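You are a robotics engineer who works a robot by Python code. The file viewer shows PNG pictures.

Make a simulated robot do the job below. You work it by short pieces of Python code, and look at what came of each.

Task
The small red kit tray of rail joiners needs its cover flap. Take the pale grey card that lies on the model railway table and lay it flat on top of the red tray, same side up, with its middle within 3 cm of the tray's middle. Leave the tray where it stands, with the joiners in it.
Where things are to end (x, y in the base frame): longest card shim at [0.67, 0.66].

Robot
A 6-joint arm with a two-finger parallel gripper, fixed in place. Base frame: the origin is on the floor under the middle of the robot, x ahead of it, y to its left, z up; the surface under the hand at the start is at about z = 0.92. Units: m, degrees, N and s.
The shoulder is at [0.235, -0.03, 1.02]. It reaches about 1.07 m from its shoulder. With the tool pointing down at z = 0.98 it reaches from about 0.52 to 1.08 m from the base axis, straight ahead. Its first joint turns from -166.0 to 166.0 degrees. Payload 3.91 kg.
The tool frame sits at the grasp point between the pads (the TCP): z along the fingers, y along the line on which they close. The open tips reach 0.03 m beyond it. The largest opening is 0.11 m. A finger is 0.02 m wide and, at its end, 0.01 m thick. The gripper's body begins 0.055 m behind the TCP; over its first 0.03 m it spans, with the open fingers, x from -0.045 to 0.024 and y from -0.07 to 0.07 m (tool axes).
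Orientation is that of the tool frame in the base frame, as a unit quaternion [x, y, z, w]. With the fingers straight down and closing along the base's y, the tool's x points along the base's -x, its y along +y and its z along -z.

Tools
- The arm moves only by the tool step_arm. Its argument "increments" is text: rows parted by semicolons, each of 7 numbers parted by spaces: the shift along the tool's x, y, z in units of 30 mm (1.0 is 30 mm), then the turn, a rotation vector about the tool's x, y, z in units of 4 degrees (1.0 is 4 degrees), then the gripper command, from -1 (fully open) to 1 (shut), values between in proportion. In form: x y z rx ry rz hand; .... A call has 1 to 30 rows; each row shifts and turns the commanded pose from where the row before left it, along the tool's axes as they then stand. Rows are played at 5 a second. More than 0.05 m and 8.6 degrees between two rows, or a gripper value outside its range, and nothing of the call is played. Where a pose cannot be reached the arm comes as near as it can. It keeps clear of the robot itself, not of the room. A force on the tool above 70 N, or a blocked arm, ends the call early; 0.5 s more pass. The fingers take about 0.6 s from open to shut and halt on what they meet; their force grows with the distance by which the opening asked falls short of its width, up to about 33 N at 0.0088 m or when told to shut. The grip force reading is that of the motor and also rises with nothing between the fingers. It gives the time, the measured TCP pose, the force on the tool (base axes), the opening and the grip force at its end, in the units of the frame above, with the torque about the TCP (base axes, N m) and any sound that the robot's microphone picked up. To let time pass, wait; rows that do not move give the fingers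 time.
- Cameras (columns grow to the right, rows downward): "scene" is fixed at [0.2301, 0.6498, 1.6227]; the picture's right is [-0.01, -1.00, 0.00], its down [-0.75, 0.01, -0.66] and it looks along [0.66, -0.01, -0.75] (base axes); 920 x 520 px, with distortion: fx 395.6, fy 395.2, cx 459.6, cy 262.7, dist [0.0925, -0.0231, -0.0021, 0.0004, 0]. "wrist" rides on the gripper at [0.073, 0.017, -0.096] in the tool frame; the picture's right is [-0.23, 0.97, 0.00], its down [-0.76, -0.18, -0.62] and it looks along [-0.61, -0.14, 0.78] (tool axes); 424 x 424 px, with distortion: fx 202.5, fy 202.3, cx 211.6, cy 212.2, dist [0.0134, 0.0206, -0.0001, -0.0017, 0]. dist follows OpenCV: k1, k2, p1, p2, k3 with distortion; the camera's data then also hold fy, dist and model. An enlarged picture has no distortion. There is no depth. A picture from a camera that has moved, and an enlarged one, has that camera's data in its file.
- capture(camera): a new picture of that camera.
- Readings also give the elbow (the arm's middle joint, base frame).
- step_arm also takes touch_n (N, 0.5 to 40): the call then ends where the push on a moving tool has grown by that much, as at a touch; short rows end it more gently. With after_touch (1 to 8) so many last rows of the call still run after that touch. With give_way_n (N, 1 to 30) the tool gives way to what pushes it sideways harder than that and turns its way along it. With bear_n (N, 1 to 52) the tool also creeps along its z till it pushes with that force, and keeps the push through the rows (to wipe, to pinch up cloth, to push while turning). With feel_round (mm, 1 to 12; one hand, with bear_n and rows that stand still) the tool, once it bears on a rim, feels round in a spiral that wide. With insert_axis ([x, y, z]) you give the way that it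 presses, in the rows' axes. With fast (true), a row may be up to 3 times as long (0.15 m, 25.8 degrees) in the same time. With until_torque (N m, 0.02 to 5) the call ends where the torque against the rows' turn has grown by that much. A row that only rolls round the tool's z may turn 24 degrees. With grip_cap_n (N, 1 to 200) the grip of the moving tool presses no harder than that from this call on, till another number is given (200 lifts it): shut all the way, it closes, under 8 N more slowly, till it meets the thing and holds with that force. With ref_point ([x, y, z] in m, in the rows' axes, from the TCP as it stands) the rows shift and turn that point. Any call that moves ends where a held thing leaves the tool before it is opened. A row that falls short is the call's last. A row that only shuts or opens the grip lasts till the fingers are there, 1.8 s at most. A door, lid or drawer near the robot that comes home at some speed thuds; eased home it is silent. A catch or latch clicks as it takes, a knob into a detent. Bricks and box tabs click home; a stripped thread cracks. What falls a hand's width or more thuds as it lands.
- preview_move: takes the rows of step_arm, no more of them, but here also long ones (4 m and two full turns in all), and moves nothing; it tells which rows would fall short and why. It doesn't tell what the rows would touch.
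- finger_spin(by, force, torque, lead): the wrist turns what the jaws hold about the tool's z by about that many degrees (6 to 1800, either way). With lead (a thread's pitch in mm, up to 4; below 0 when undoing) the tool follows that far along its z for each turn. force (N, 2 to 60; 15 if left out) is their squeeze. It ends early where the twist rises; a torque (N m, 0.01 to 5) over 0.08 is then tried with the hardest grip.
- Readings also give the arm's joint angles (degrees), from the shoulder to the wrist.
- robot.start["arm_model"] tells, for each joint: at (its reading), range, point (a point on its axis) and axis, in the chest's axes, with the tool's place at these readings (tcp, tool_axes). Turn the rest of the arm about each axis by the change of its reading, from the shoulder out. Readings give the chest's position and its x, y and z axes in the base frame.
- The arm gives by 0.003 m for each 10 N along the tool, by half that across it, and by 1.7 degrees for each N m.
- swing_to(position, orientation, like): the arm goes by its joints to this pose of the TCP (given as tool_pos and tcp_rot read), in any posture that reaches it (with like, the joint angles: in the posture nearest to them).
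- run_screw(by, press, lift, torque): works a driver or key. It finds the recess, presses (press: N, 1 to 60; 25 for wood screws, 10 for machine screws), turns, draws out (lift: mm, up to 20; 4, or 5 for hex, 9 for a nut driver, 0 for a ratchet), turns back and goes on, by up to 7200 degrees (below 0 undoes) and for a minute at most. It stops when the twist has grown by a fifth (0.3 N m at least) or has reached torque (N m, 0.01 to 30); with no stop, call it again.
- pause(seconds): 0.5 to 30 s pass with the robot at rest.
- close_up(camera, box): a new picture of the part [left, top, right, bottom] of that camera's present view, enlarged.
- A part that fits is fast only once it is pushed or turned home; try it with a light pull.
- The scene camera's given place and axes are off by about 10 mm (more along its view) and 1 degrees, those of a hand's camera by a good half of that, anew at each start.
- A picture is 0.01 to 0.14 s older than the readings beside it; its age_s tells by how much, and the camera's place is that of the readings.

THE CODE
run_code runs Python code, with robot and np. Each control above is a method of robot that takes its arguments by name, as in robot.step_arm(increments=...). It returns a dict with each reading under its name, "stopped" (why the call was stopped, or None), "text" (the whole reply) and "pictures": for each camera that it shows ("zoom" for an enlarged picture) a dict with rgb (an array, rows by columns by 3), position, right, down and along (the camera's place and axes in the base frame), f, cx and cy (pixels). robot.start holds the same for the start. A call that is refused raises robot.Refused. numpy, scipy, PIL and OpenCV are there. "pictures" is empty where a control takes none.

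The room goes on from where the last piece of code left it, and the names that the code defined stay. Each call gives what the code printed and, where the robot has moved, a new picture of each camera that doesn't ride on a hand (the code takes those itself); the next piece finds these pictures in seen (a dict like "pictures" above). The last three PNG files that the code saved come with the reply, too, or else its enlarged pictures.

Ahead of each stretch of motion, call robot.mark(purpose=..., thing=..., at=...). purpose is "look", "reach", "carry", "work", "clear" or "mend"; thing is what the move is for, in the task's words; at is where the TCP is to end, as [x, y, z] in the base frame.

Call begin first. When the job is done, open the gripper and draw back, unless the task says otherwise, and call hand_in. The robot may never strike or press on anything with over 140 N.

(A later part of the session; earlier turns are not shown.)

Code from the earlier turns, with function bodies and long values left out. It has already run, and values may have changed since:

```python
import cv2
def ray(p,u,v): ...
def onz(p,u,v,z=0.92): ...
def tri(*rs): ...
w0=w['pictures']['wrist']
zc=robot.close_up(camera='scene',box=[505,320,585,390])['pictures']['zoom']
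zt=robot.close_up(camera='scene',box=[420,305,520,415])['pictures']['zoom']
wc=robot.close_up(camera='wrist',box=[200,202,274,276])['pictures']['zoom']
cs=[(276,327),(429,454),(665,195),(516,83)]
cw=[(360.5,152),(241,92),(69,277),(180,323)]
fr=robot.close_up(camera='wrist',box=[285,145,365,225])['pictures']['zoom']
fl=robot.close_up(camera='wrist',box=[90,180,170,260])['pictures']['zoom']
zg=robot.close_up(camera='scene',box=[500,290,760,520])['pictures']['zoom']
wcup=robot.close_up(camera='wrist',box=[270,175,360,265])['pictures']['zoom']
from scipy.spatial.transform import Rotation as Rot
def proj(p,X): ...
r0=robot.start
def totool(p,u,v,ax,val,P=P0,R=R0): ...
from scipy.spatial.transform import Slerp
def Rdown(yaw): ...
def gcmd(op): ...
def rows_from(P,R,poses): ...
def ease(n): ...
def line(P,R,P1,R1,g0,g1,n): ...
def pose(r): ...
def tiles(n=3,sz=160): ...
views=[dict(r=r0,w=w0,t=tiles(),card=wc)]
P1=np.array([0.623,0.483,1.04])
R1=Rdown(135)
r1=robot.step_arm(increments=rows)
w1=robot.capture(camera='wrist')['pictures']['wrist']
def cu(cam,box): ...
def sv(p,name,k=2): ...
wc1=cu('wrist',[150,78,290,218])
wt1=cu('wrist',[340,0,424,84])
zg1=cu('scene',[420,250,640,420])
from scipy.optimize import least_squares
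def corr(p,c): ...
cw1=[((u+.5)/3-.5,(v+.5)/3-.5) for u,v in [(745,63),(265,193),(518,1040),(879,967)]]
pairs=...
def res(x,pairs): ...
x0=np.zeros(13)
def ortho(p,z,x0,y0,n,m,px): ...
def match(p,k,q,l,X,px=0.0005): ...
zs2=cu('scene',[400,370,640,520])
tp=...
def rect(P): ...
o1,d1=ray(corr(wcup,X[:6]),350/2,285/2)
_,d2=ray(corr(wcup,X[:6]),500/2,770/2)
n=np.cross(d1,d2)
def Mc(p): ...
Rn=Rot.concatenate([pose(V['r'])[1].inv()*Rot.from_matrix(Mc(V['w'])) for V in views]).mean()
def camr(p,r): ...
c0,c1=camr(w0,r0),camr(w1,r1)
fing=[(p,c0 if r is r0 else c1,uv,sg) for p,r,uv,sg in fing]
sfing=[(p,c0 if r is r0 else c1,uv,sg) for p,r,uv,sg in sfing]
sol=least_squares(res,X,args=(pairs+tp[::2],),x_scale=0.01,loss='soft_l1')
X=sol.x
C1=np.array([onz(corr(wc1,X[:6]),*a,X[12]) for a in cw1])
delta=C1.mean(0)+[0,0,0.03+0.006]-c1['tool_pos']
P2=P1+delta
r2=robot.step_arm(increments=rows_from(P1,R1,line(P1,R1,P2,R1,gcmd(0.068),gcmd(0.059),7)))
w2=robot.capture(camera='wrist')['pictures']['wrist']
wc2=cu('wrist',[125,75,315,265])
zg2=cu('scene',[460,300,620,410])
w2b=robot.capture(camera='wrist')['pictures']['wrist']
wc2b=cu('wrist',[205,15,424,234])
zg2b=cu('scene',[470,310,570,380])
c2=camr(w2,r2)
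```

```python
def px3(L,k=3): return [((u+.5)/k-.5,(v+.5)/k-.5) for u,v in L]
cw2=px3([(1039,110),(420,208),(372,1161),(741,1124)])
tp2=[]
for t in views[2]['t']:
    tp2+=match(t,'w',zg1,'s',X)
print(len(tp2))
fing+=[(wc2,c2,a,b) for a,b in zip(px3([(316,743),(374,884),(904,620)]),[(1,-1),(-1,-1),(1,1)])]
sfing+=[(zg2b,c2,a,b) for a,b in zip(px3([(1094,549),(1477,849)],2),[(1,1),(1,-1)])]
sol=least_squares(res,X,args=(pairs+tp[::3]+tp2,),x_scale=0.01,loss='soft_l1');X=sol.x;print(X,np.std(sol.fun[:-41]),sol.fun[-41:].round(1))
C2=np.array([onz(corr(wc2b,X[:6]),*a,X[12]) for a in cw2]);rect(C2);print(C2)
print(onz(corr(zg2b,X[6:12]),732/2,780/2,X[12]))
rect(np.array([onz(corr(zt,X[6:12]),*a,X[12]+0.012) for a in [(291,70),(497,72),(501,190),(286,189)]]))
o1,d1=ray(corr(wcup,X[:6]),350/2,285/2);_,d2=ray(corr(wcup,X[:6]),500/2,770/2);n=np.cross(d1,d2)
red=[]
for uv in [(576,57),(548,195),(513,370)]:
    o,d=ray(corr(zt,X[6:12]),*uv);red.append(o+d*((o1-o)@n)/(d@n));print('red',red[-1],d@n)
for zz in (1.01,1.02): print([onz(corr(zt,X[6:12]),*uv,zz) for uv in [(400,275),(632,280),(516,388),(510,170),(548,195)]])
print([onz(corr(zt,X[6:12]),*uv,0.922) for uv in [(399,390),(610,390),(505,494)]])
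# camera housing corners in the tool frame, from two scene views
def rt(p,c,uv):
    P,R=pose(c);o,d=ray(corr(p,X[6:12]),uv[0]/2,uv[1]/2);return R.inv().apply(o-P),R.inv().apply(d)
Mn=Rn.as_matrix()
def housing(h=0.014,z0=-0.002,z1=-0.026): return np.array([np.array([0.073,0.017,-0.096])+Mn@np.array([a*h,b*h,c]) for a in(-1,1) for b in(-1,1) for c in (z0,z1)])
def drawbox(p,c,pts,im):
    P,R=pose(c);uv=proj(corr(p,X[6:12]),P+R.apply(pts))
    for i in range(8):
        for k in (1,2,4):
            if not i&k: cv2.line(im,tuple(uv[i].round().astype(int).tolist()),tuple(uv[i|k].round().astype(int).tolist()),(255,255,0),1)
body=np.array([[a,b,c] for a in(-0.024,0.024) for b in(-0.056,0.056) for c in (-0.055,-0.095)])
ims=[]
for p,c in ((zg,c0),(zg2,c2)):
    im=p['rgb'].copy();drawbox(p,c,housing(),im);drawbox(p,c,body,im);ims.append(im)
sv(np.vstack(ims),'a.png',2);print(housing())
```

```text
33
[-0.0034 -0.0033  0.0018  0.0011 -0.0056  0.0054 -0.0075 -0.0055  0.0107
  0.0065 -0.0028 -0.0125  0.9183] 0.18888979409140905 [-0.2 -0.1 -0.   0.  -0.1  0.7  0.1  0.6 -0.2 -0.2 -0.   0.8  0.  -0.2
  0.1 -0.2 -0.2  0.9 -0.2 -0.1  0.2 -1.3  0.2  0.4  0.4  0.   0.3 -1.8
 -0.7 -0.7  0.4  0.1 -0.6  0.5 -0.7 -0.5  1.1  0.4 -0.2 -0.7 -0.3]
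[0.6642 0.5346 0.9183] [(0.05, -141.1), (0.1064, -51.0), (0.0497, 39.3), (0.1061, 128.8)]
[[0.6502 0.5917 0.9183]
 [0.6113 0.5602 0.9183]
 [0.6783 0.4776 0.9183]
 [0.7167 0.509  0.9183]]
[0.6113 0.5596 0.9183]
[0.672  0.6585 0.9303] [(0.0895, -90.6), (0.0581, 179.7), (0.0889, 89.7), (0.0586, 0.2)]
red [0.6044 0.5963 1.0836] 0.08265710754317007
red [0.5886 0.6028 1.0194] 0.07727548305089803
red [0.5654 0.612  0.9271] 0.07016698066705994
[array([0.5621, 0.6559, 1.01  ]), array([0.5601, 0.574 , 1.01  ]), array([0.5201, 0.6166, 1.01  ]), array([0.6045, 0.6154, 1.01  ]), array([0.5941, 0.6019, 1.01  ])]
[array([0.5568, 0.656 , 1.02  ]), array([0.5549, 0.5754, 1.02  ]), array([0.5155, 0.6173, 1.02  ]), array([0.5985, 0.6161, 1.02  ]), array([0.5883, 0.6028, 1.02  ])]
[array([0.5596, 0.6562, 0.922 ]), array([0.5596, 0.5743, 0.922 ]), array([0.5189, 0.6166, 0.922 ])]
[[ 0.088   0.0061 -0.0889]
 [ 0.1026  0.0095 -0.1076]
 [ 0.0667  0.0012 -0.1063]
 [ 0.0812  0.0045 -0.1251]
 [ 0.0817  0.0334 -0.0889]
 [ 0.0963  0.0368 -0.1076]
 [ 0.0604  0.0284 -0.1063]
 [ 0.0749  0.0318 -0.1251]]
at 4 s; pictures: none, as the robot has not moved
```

View /workdir/runs/start0/a.png

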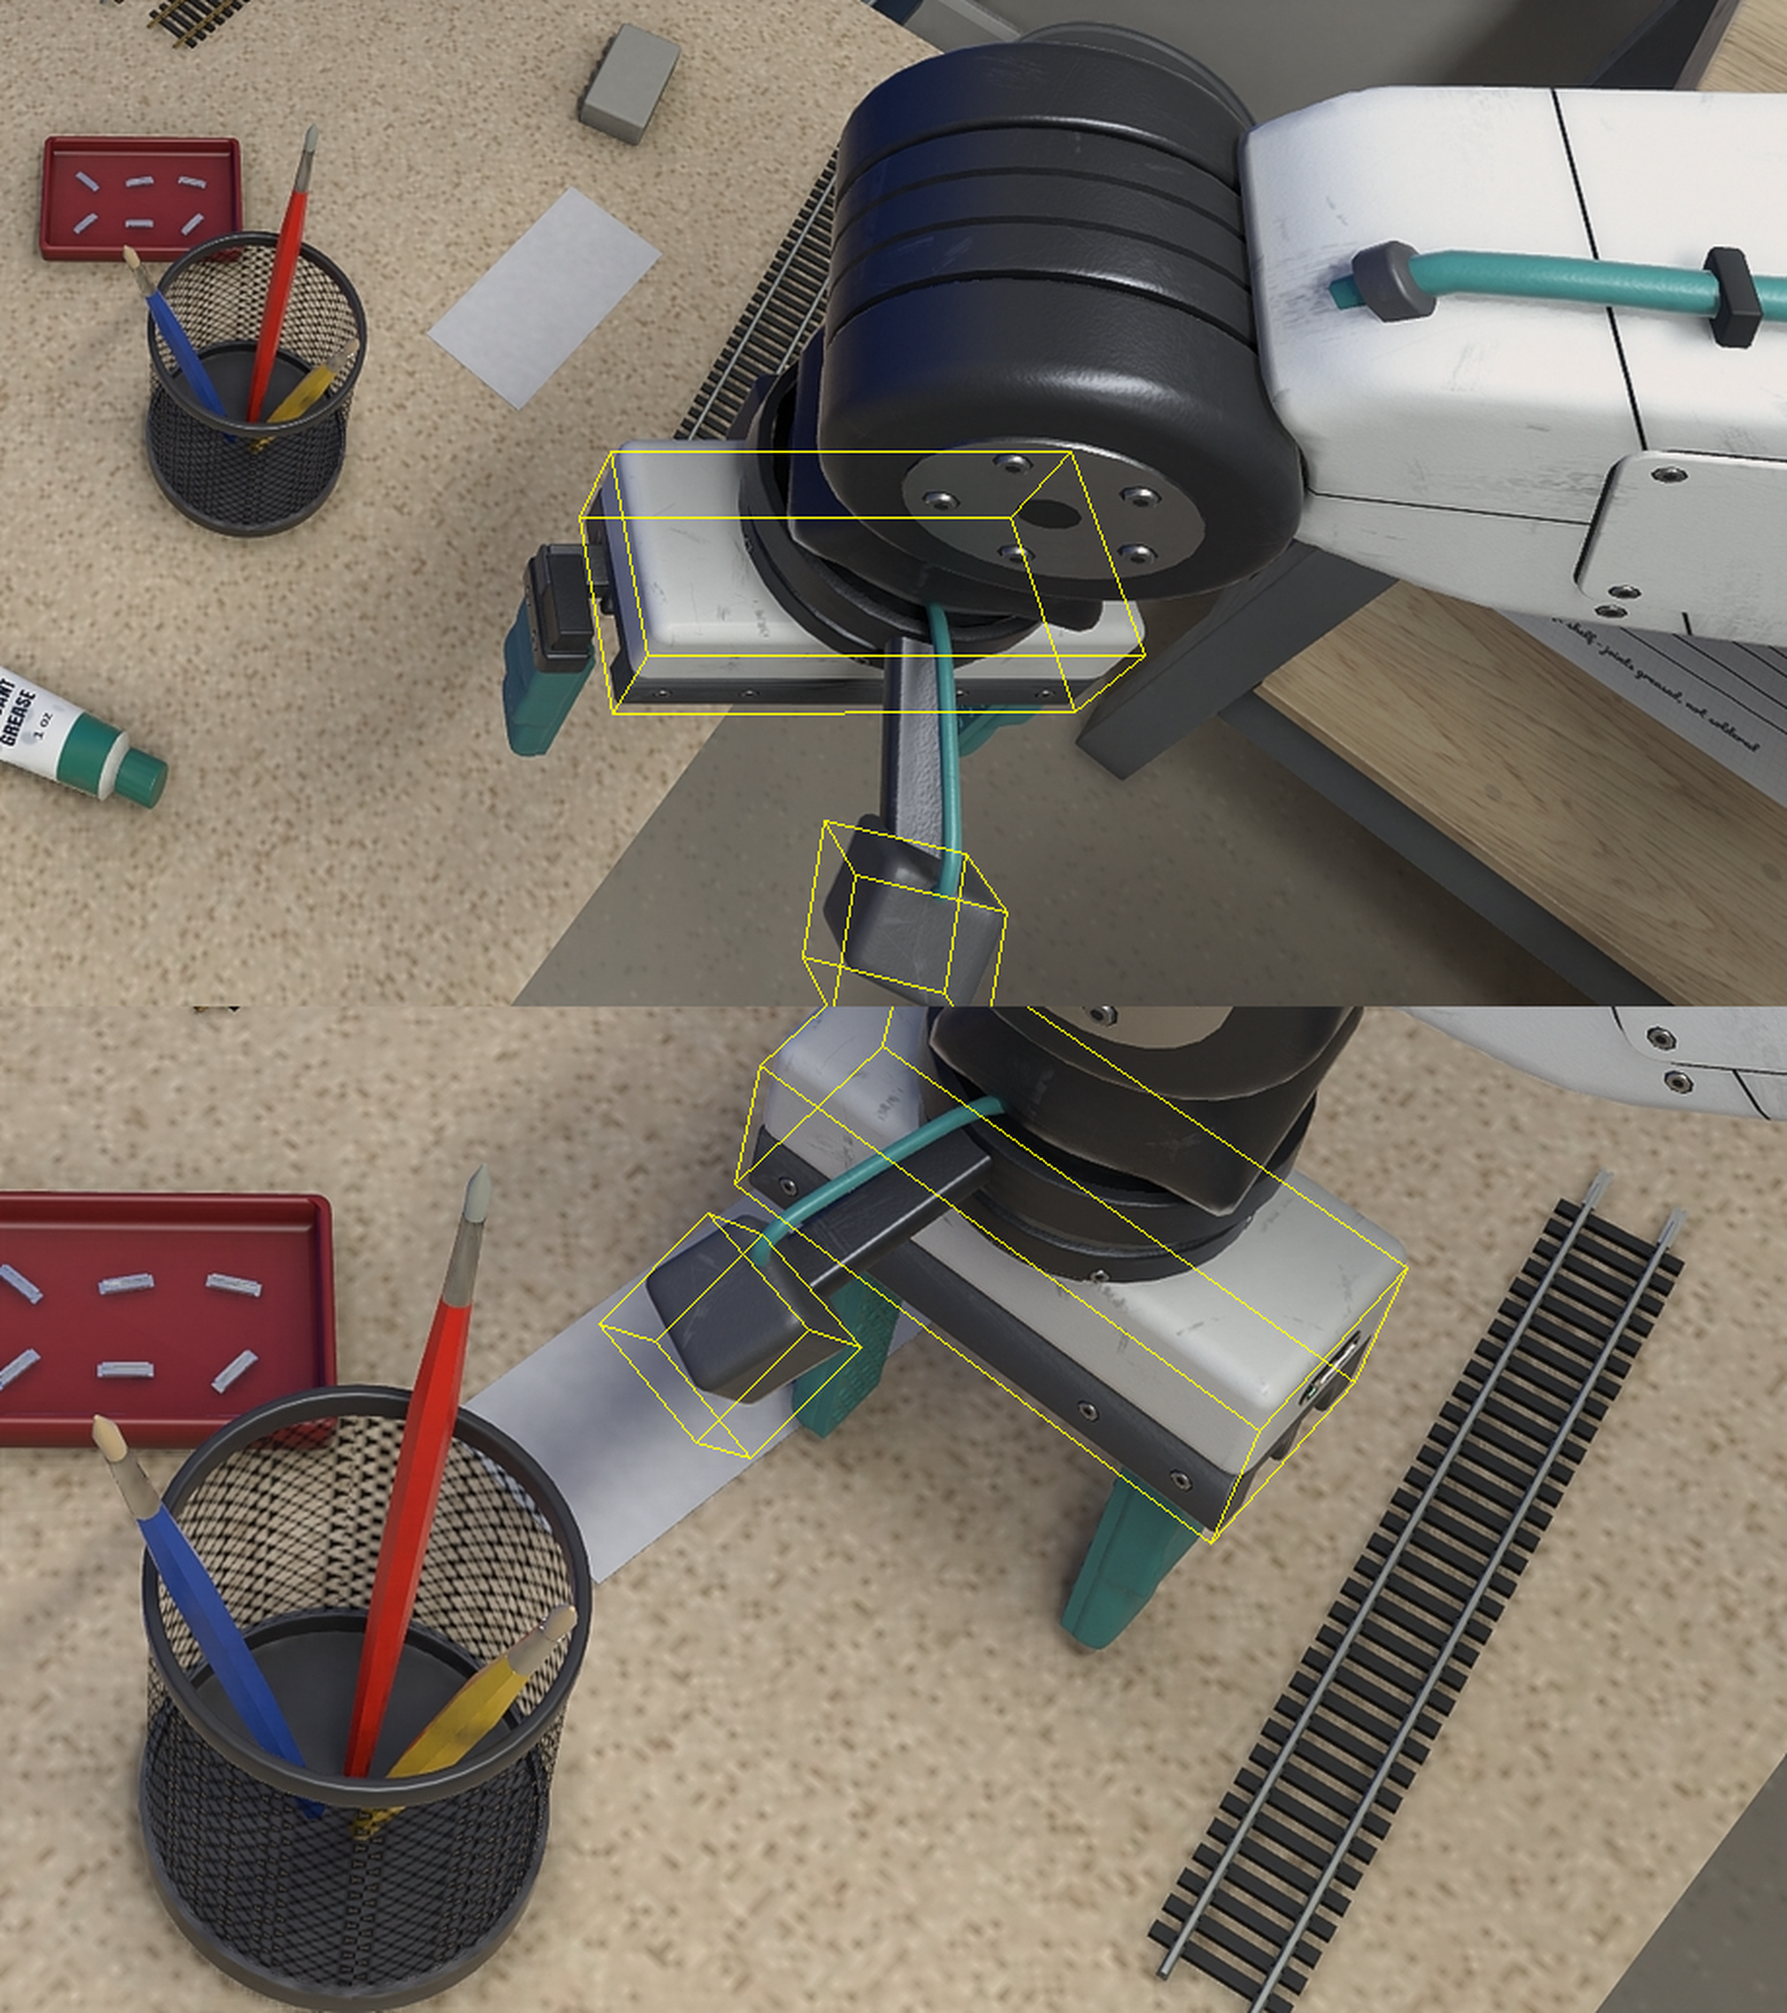

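```python
brush=np.array([red[0]+(red[2]-red[0])*t for t in np.linspace(0,1,60)]);brad=np.interp(np.linspace(0,1,60),[0,0.05,0.3,1],[0.001,0.0028,0.0045,0.004])
ang=np.linspace(0,2*np.pi,72);cup=np.vstack([np.stack([0.5596+0.042*np.cos(ang),0.6155+0.042*np.sin(ang),np.full(72,zz)],1) for zz in (0.93,0.95,0.97,0.99,1.018)])
obs=np.vstack([brush,cup]);orad=np.r_[brad,np.zeros(len(cup))]
def dbox(q,lo,hi): return np.linalg.norm(np.maximum(0,np.maximum(np.array(lo)-q,q-np.array(hi))),axis=1)
def clear(P,R):
    q=R.inv().apply(obs-P)
    qc=(q-[0.073,0.017,-0.096])@Mn
    d=[dbox(qc,[-.014,-.014,-.026],[.014,.014,0]),dbox(q,[0.03,0.0,-0.125],[0.07,0.025,-0.1]),dbox(q,[-0.045,-0.057,-0.1],[0.024,0.057,-0.055]),
       dbox(q,[-0.045,-0.045,-0.2],[0.045,0.045,-0.09]),dbox(q,[-0.06,-0.025,0.028],[0.06,0.025,0.03])]
    return np.array([(a-orad).min() for a in d])
def bez(pts,t):
    pts=[np.array(p,float) for p in pts]
    while len(pts)>1: pts=[a+(b-a)*t for a,b in zip(pts[:-1],pts[1:])]
    return pts[0]
R3=Rdown(128.9);ex,ey=R3.apply([1,0,0]),R3.apply([0,1,0])
off=(c2['tool_pos']-P2+c1['tool_pos']-P1)/2;off[2]=0;print(off)
P3=C2.mean(0)-0.006*ex-off;P3[2]=0.9545
ctrl=[P2,P2-0.022*ex+0.02*ey+[0,0,0.008],P3-0.04*ex+0.008*ey+[0,0,0.008],P3]
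sl=Slerp([0,1],Rot.concatenate([R1,R3]))
ps=[(bez(ctrl,t),sl(t),gcmd(0.059)) for t in ease(11)]
cl=np.array([clear(p+off,r) for p,r,g in ps]);print(cl)
assert cl.min()>0.011
robot.mark(purpose='reach',thing='pale grey card',at=[P3[0],P3[1],0.949])
r3=robot.step_arm(increments=rows_from(P2,R1,ps));print(r3['text'])
w3=robot.capture(camera='wrist')['pictures']['wrist'];c3=camr(w3,r3);print(c3,P3)
views.append(dict(r=r3,w=w3,t=tiles()))
wc3=cu('wrist',[115,55,325,265]);sv(wc3,'w3.png',3)
zg3=cu('scene',[440,280,600,390]);sv(zg3,'s3.png')
```

```text
[0.0006 0.0012 0.    ]
[[0.0227 0.0462 0.0767 0.0562 0.045 ]
 [0.0204 0.046  0.0809 0.0595 0.0484]
 [0.0183 0.046  0.0866 0.0643 0.0532]
 [0.0193 0.0468 0.0921 0.0698 0.0585]
 [0.0198 0.0485 0.0956 0.0735 0.0619]
 [0.0172 0.0487 0.0958 0.0737 0.0618]
 [0.016  0.045  0.0924 0.07   0.0578]
 [0.0161 0.0384 0.0859 0.0631 0.0507]
 [0.0159 0.031  0.0783 0.055  0.0425]
 [0.0141 0.0246 0.0714 0.0482 0.0357]
 [0.0131 0.022  0.0686 0.0455 0.033 ]]
time: 7.1
tool_pos: [0.6671, 0.5268, 0.9555]
tcp_rot: [0.429, 0.903, 0.003, 0.0]
contact_force: [0.0, -1.3, -0.7]
torque: [0.02, 0.0, -0.02]
opening: 0.0599
gripper_force: 0.0
joint angles: [-52.2, 39.5, 0.0, 78.5, 0.2, 61.7, 102.9]
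elbow: [0.4243, 0.21, 1.3247]
joints allow a turn about the tool's z of: [70.0, -270.0]
chest position: [0.2356, -0.0, 1.0188]
chest axes: [[1.0, 0.0, -0.0001], [0.0, 1.0, -0.0001], [0.0001, 0.0001, 1.0]]
{'tool_pos': array([0.6681, 0.5295, 0.9541]), 'tcp_rot': array([ 0.4299,  0.9029,  0.0013, -0.0018]), 'opening': 0.0599} [0.6673 0.5288 0.9545]
at 7 s; pictures: scene, w3.png, s3.png
```

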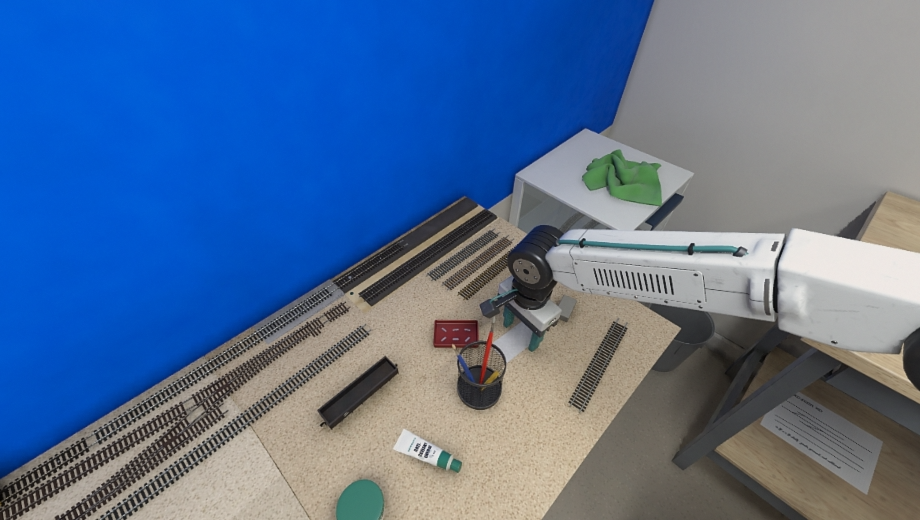

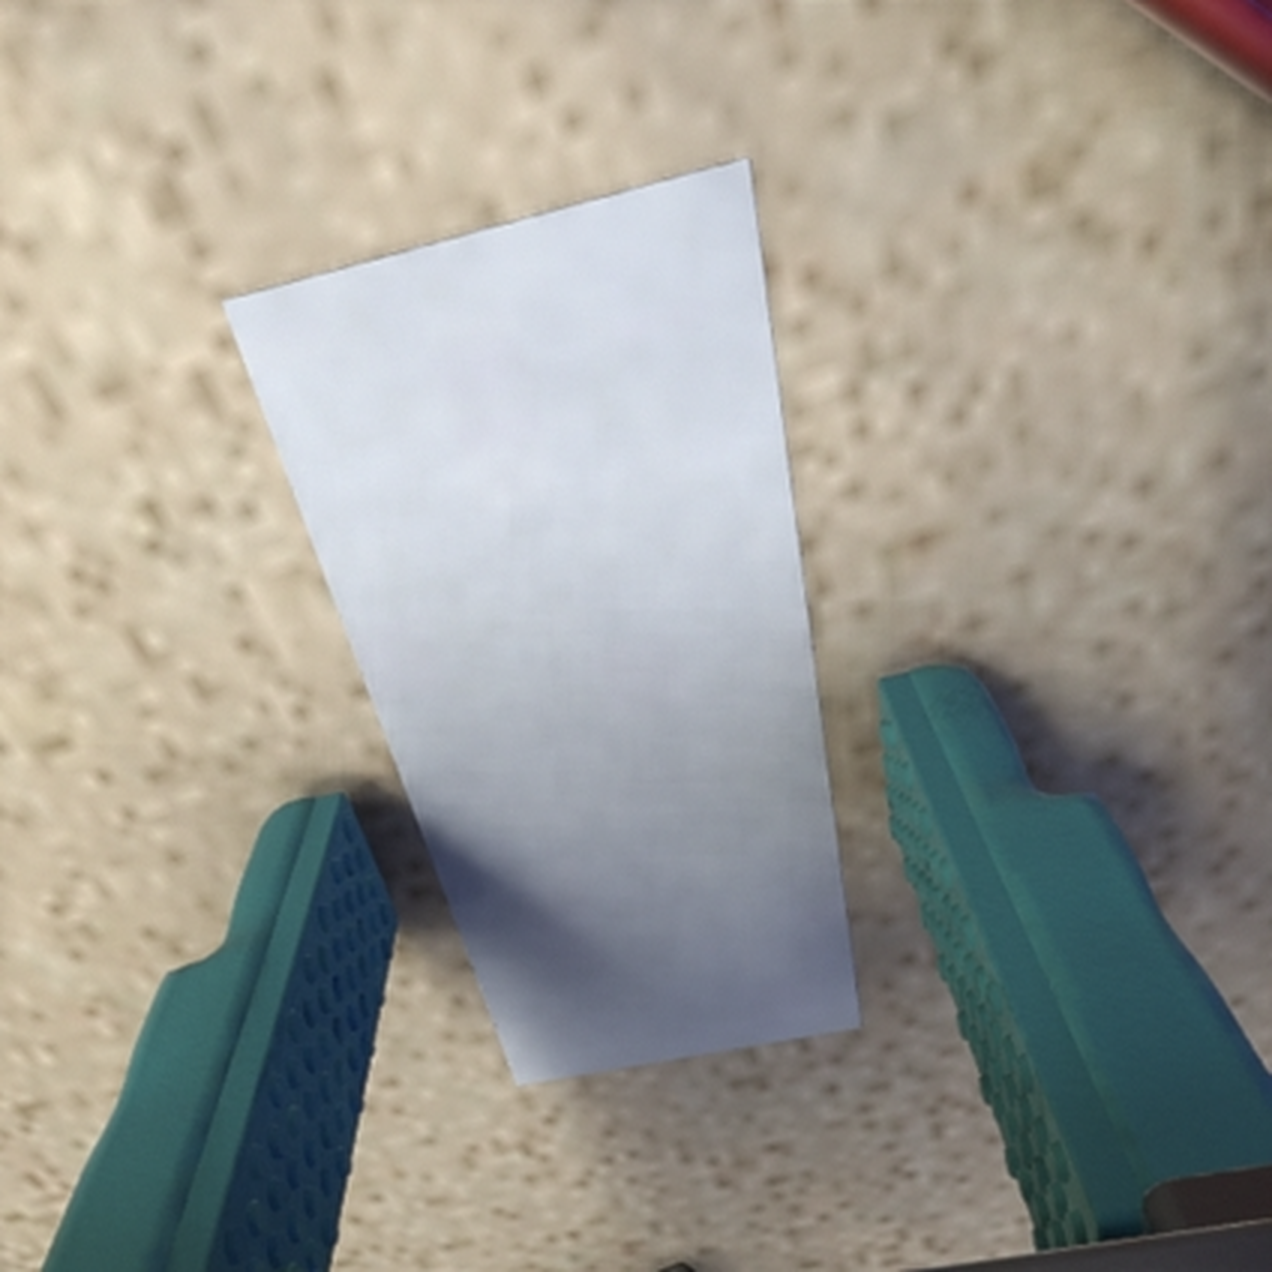

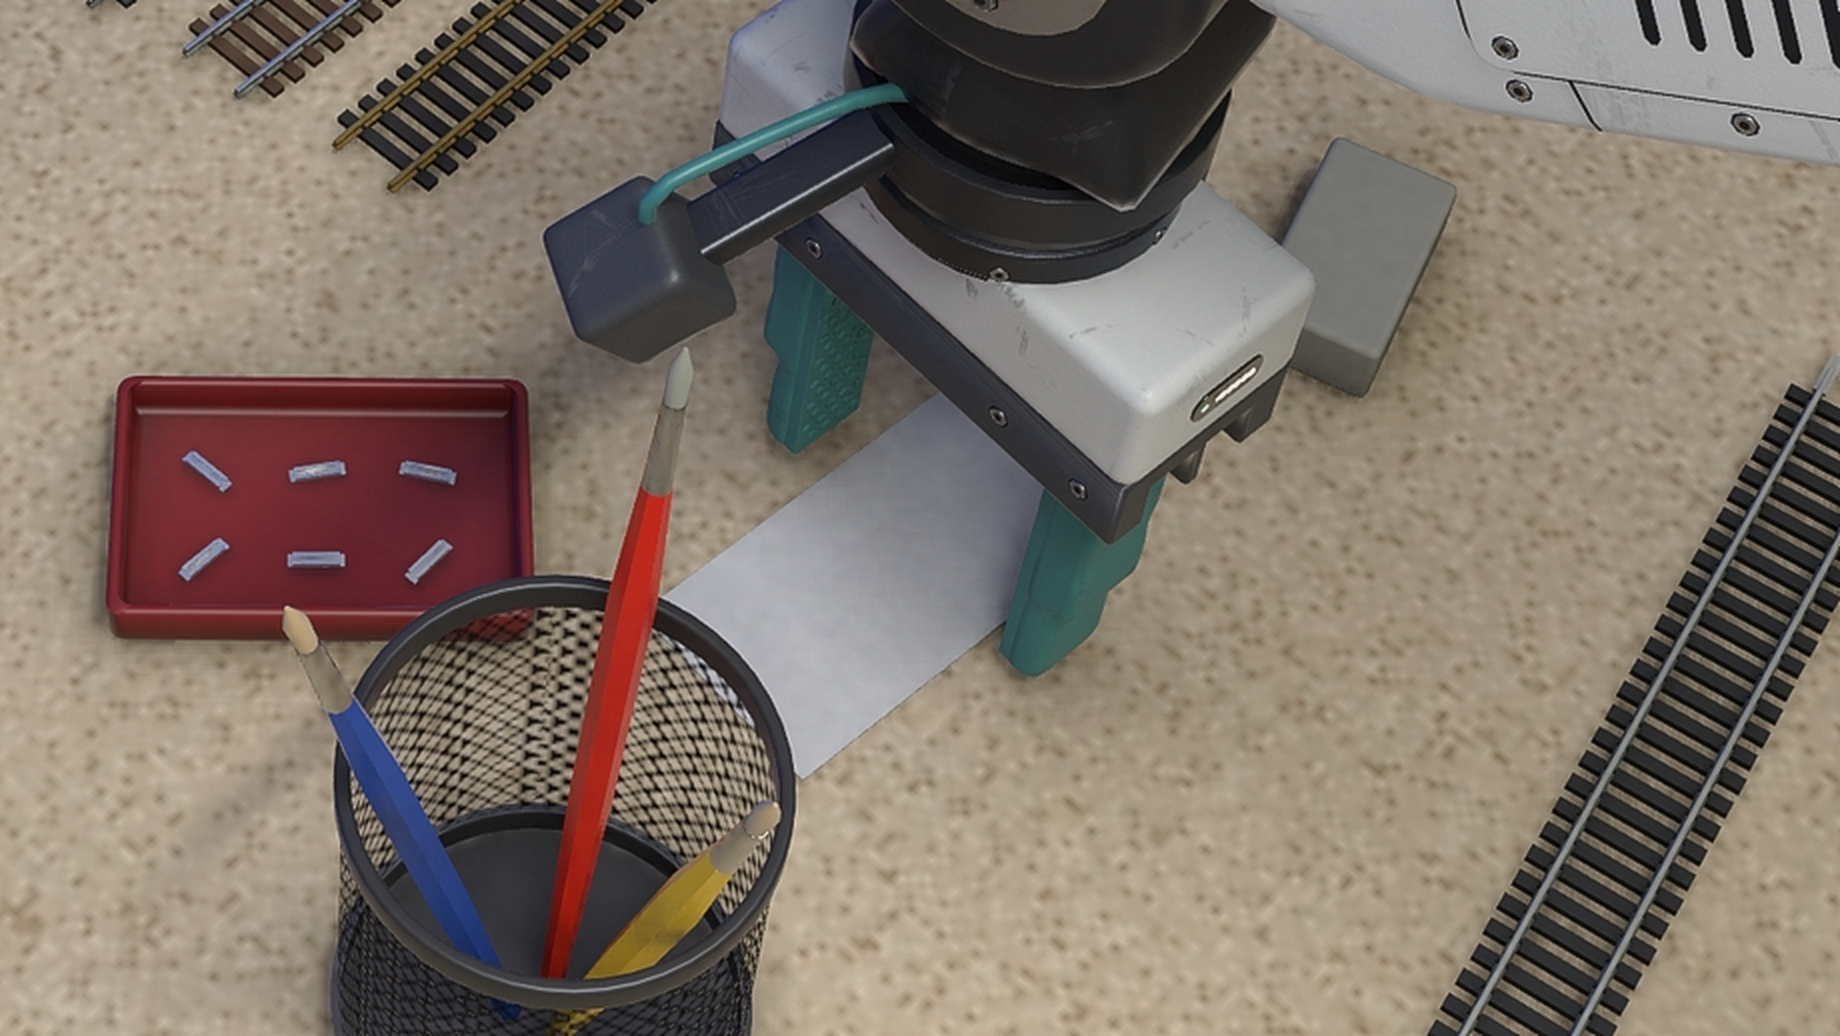

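```python
g=gcmd(0.059)
rows='; '.join('0 0 %.5f 0 0 0 %.5f'%(d/30,g) for d in [1.2,1.2,1.0,0.7]+[0.5]*10)
r4=robot.step_arm(increments=rows,touch_n=2.0);print(r4['text'])
w4=robot.capture(camera='wrist')['pictures']['wrist'];c4=camr(w4,r4);print(c4)
wc4=cu('wrist',[115,55,325,265]);sv(wc4,'w4.png',3)
```

```text
time: 9.0
tool_pos: [0.667, 0.5276, 0.9495]
tcp_rot: [0.429, 0.903, 0.003, 0.0]
contact_force: [-0.3, -0.6, 0.6]
torque: [-0.06, 0.01, 0.03]
opening: 0.0599
gripper_force: 0.5
joint angles: [-52.1, 39.9, 0.0, 78.5, 0.2, 61.4, 102.8]
elbow: [0.4243, 0.2131, 1.3259]
joints allow a turn about the tool's z of: [70.0, -270.0]
chest position: [0.2356, -0.0, 1.0188]
chest axes: [[1.0, 0.0, -0.0001], [0.0, 1.0, -0.0001], [0.0001, 0.0001, 1.0]]
stopped in row 7: the force on the tool changed by as much as was asked; the commanded pose now lies on the row's line, as far along as the tool got
{'tool_pos': array([0.6688, 0.5294, 0.95  ]), 'tcp_rot': array([ 0.4289,  0.9033,  0.0026, -0.0003]), 'opening': 0.0599}
at 9 s; pictures: scene, w4.png
```

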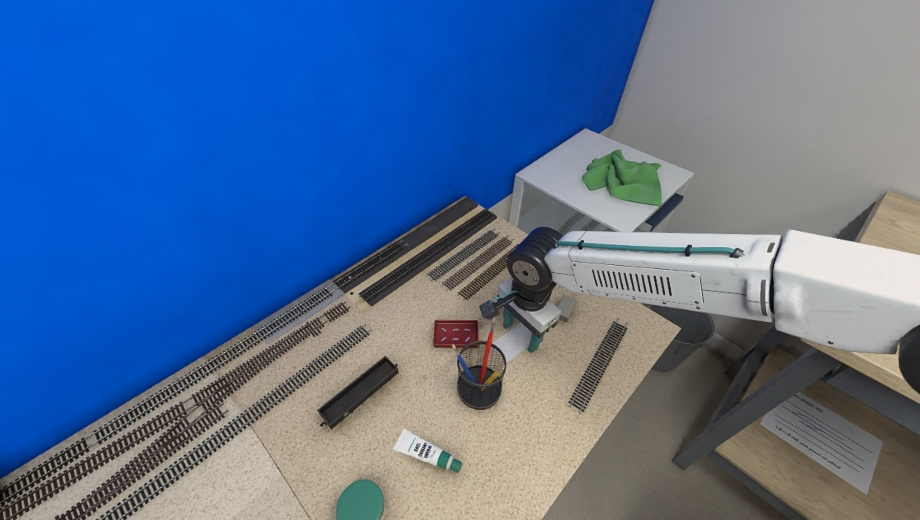

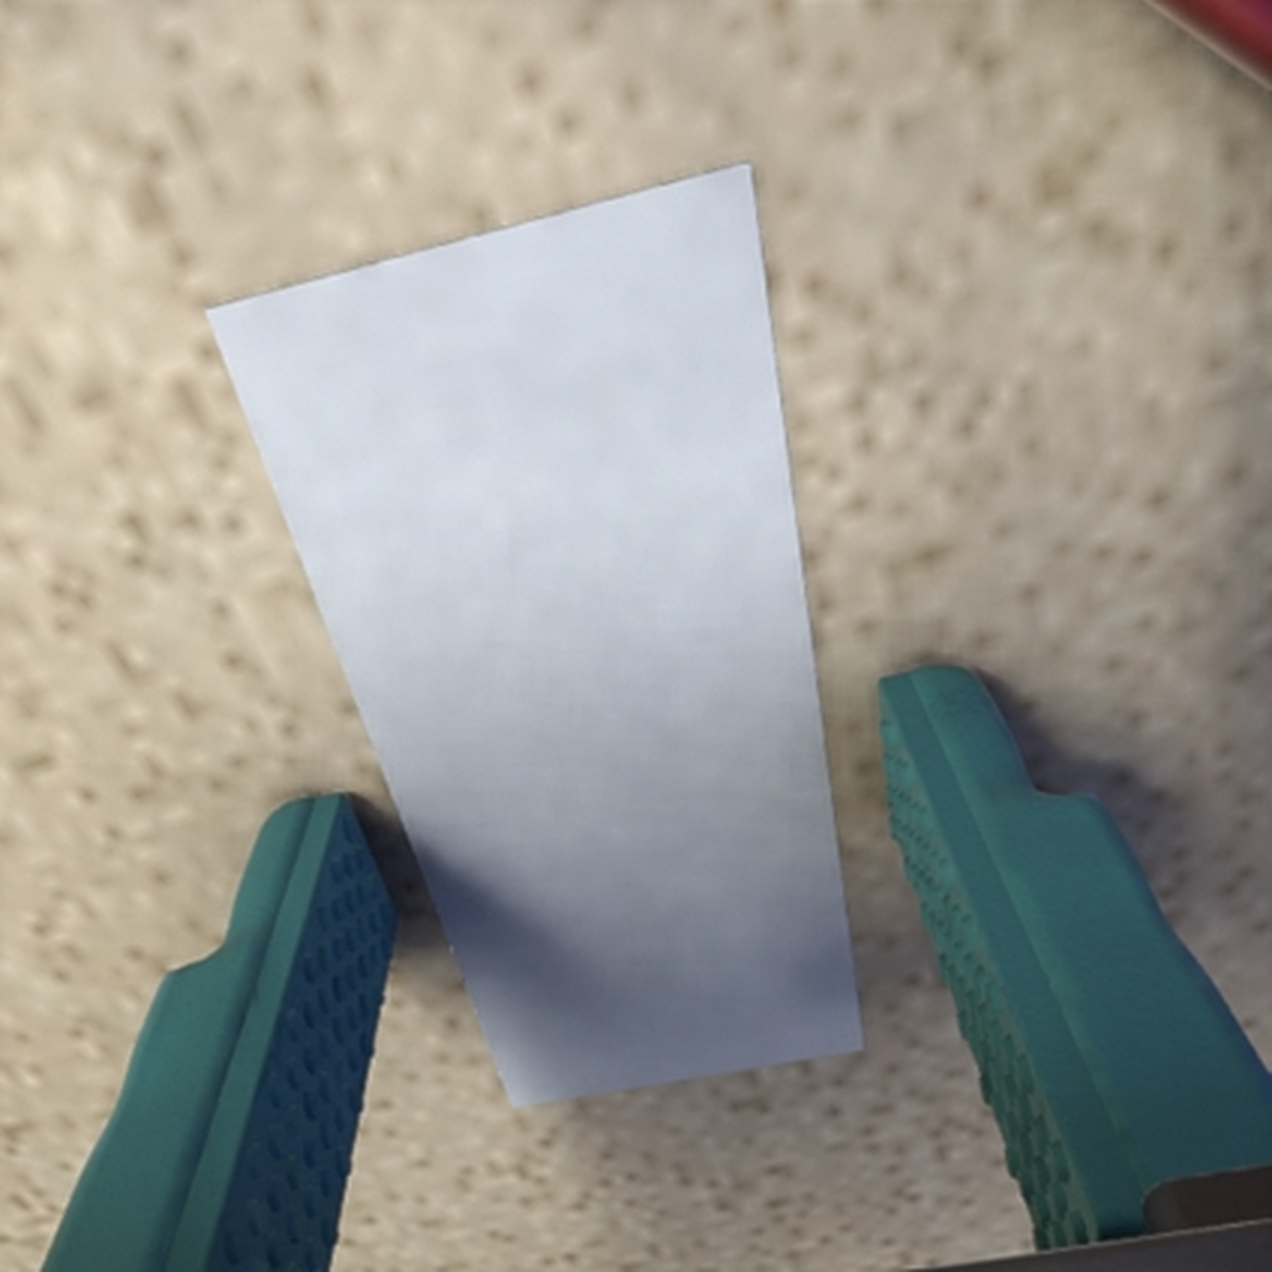

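```python
for rr in (r3,r4,c3,c4): print(pose(rr)[1].as_matrix()[2])
rows='0 0 %.5f %.5f 0 0 %.5f; '%(0.7/30,0.25/4,g)+'; '.join(['0 0 0 0 0 0 %.5f'%g]*3)
r5=robot.step_arm(increments=rows);print(r5['text'])
w5=robot.capture(camera='wrist')['pictures']['wrist'];c5=camr(w5,r5)
for rr in (r5,c5): print(pose(rr)[1].as_matrix()[2])
print(pose(r5)[1].inv().apply(r5['torque']),pose(r5)[1].inv().apply(r5['contact_force']))
rect(np.array([totool(corr(wc4,X[:6]),*a,2,0.03,*pose(c4)) for a in px3([(750,163),(205,311),(513,1107),(863,1048)])]))
```

```text
[ 0.0026  0.0054 -1.    ]
[ 0.0026  0.0054 -1.    ]
[ 0.0043  0.0007 -1.    ]
[ 0.0027  0.0046 -1.    ]
time: 9.9
tool_pos: [0.6676, 0.5265, 0.9496]
tcp_rot: [0.433, 0.901, 0.001, -0.001]
contact_force: [-0.2, 0.3, 1.8]
mean force: [0.04, 0.4, 0.47]
torque: [-0.02, 0.02, -0.01]
opening: 0.0599
gripper_force: 0.1
joint angles: [-52.1, 39.8, 0.0, 78.6, 0.2, 61.4, 103.3]
elbow: [0.4262, 0.2118, 1.3225]
joints allow a turn about the tool's z of: [70.0, -270.0]
chest position: [0.2356, 0.0001, 1.0188]
chest axes: [[1.0, 0.0001, -0.0001], [-0.0001, 1.0, -0.0001], [0.0001, 0.0001, 1.0]]
[ 0.0027  0.0009 -1.    ]
[ 0.002   0.0021 -1.    ]
[ 0.0281 -0.0031  0.0101] [ 0.364   0.0329 -1.799 ]
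[ 0.0075 -0.0005  0.03  ] [(0.0494, -89.8), (0.1045, -179.8), (0.0491, 90.1), (0.1043, 0.3)]
at 10 s; pictures: scene
```

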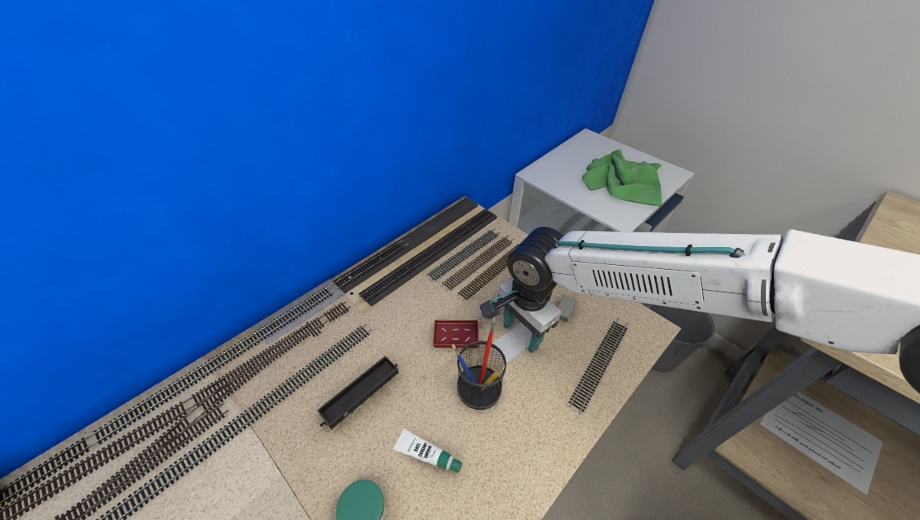

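```python
rows='; '.join('0 0 %.5f 0 0 0 %.5f'%(d/30,gcmd(o)) for d,o in [(0.6,0.059),(0,0.0555),(0,0.052),(0,0.0485),(0,0.045),(0,0.045),(0,0.045)])
r6=robot.step_arm(increments=rows,grip_cap_n=5);print(r6['text'])
w6=robot.capture(camera='wrist')['pictures']['wrist'];c6=camr(w6,r6)
wc6=cu('wrist',[115,55,325,265]);sv(wc6,'w6.png',3)
sv(np.hstack([cu('wrist',[150,165,220,235])['rgb'],cu('wrist',[220,145,290,215])['rgb']]),'f6.png')
```

```text
time: 11.6
tool_pos: [0.6679, 0.5294, 0.9506]
tcp_rot: [0.434, 0.901, -0.001, -0.001]
contact_force: [1.6, -0.7, 4.1]
mean force: [0.89, -0.39, 2.64]
torque: [0.01, -0.13, -0.01]
opening: 0.0496
gripper_force: 6.3
joint angles: [-52.2, 40.1, 0.0, 78.1, 0.1, 61.9, 103.5]
elbow: [0.4245, 0.2142, 1.3217]
joints allow a turn about the tool's z of: [70.0, -270.0]
chest position: [0.2356, -0.0, 1.0188]
chest axes: [[1.0, 0.0, -0.0001], [0.0, 1.0, -0.0001], [0.0001, 0.0001, 1.0]]
at 12 s; pictures: scene, w6.png, f6.png
```

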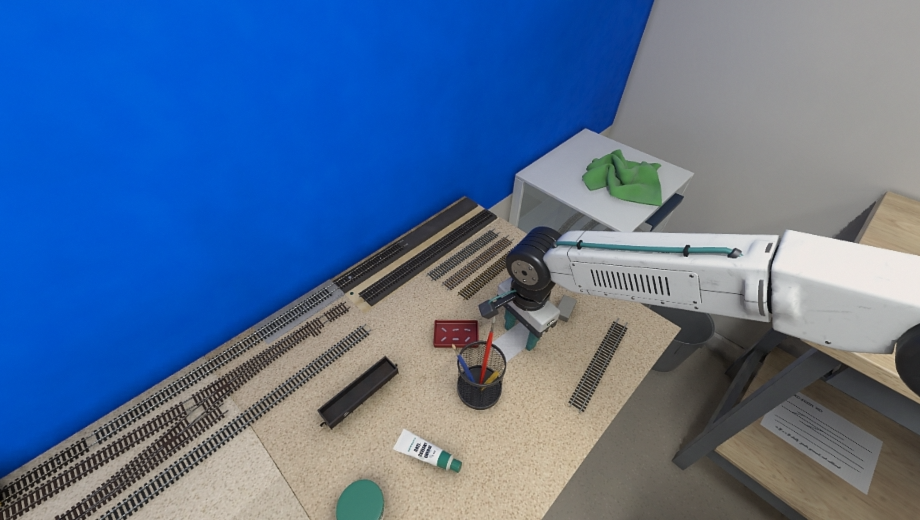

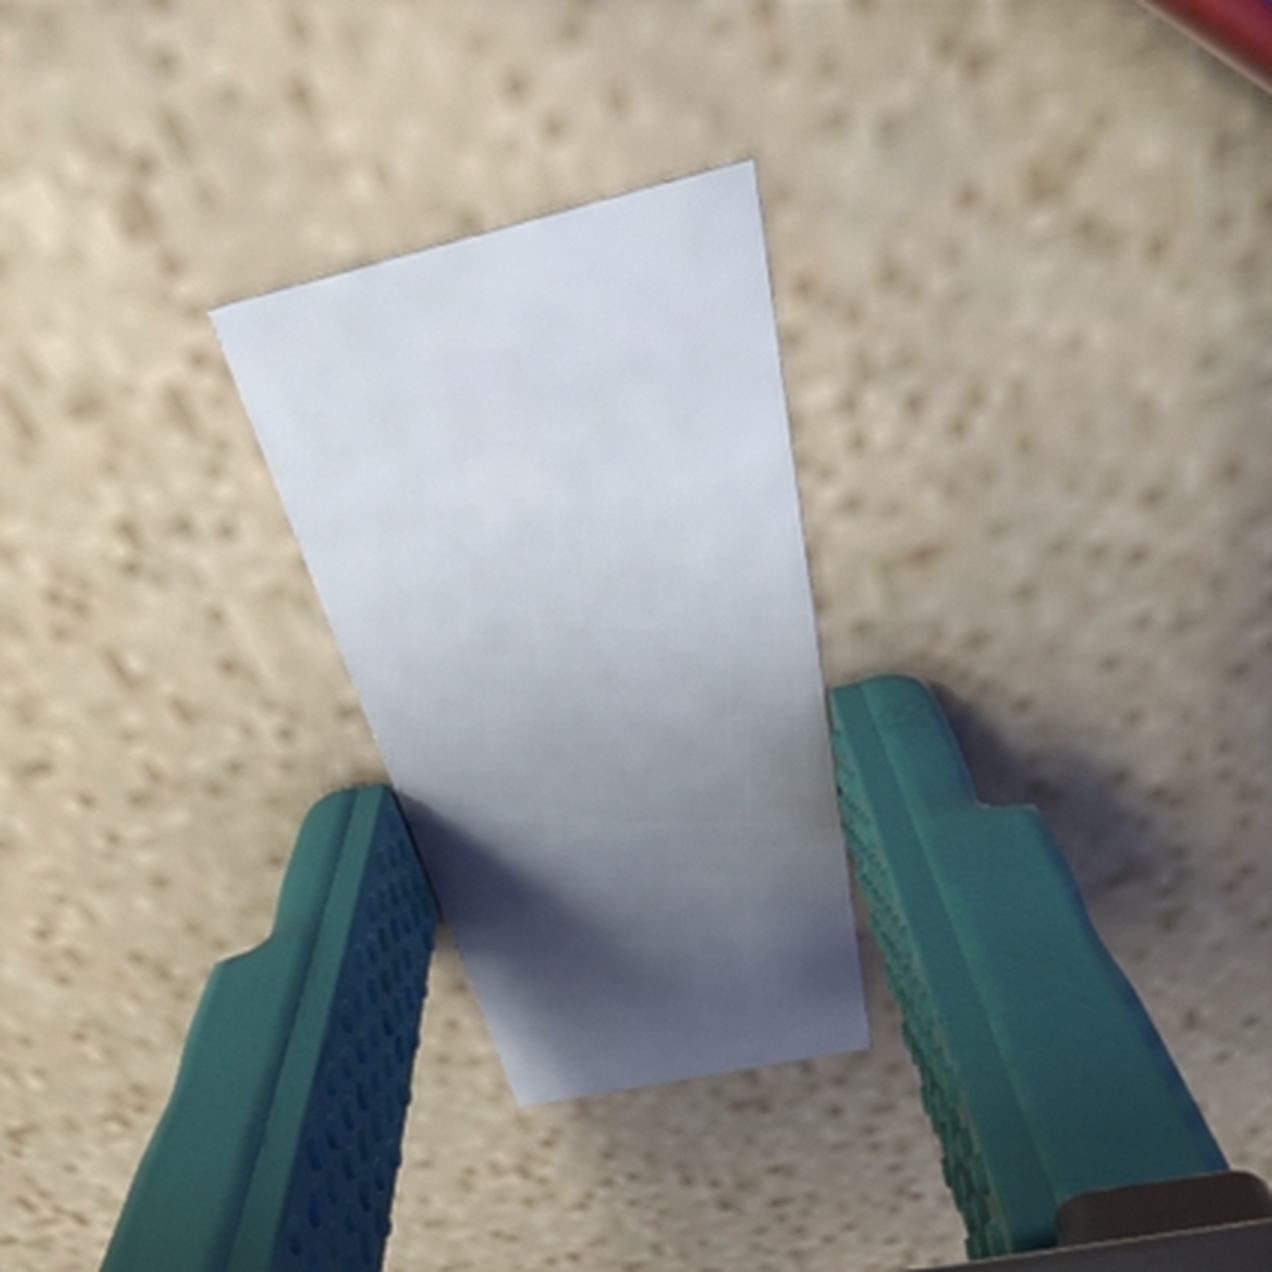

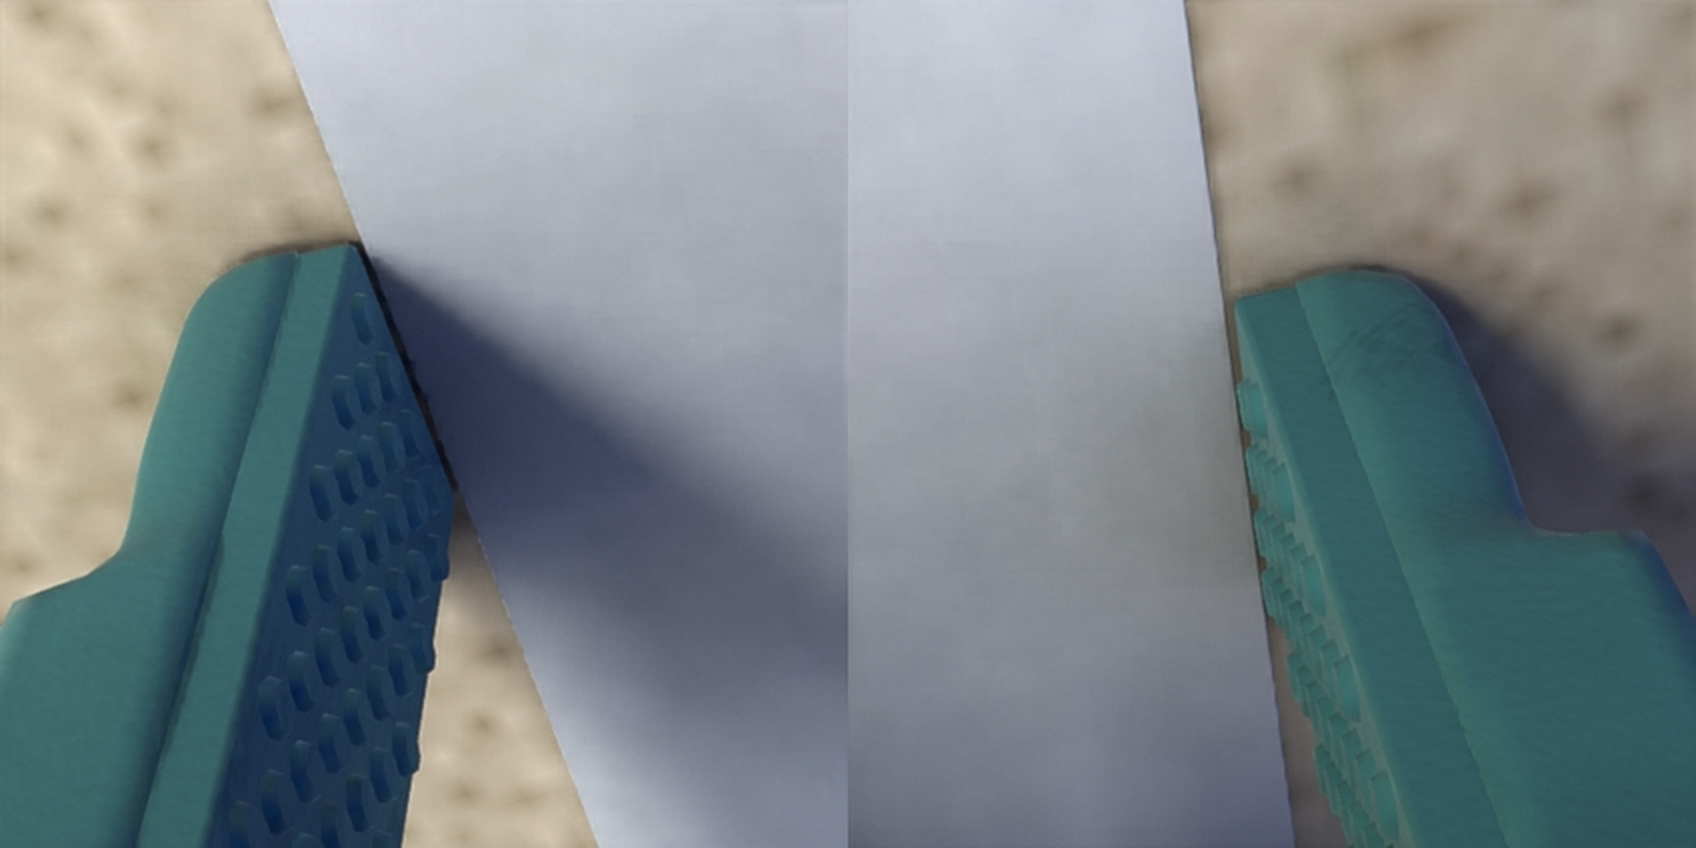

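```python
print('tray corner',tri(ray(corr(wt1,X[:6]),560/2,490/2),ray(corr(zg2b,X[6:12]),287/2,165/2)))
gh=gcmd(0.045)
P6=np.array([P3[0],P3[1],0.949]);R6=R3
P7=P6+[0.006,0.001,0.028]
ps=[(bez([P6,P6+[0,0,0.018],P7],t),R6,gh) for t in ease(6)]
robot.mark(purpose='carry',thing='pale grey card',at=[0.671,0.651,0.962])
r7=robot.step_arm(increments=rows_from(P6,R6,ps));print(r7['text'])
w7=robot.capture(camera='wrist')['pictures']['wrist'];c7=camr(w7,r7);print(c7)
wc7=cu('wrist',[115,55,325,265]);sv(w7,'w7.png',3)
zg7=cu('scene',[440,280,600,390]);sv(zg7,'s7.png')
```

```text
tray corner (array([0.6988, 0.6155, 0.9307]), [np.float64(0.00018368113578254045), np.float64(0.00018368113578271007)])
time: 13.3
tool_pos: [0.673, 0.5287, 0.9771]
tcp_rot: [0.433, 0.901, -0.001, -0.002]
contact_force: [0.1, -0.5, 0.5]
torque: [0.0, -0.02, 0.0]
opening: 0.0496
gripper_force: 6.2
joint angles: [-51.9, 39.4, 0.0, 75.6, 0.3, 65.3, 103.1]
elbow: [0.4216, 0.2064, 1.3284]
joints allow a turn about the tool's z of: [70.0, -270.0]
chest position: [0.2356, -0.0, 1.0188]
chest axes: [[1.0, 0.0, -0.0001], [0.0, 1.0, -0.0001], [0.0001, 0.0001, 1.0]]
{'tool_pos': array([0.6742, 0.5309, 0.977 ]), 'tcp_rot': array([ 0.4345,  0.9006, -0.0032, -0.0021]), 'opening': 0.0496}
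at 13 s; pictures: scene, w7.png, s7.png
```

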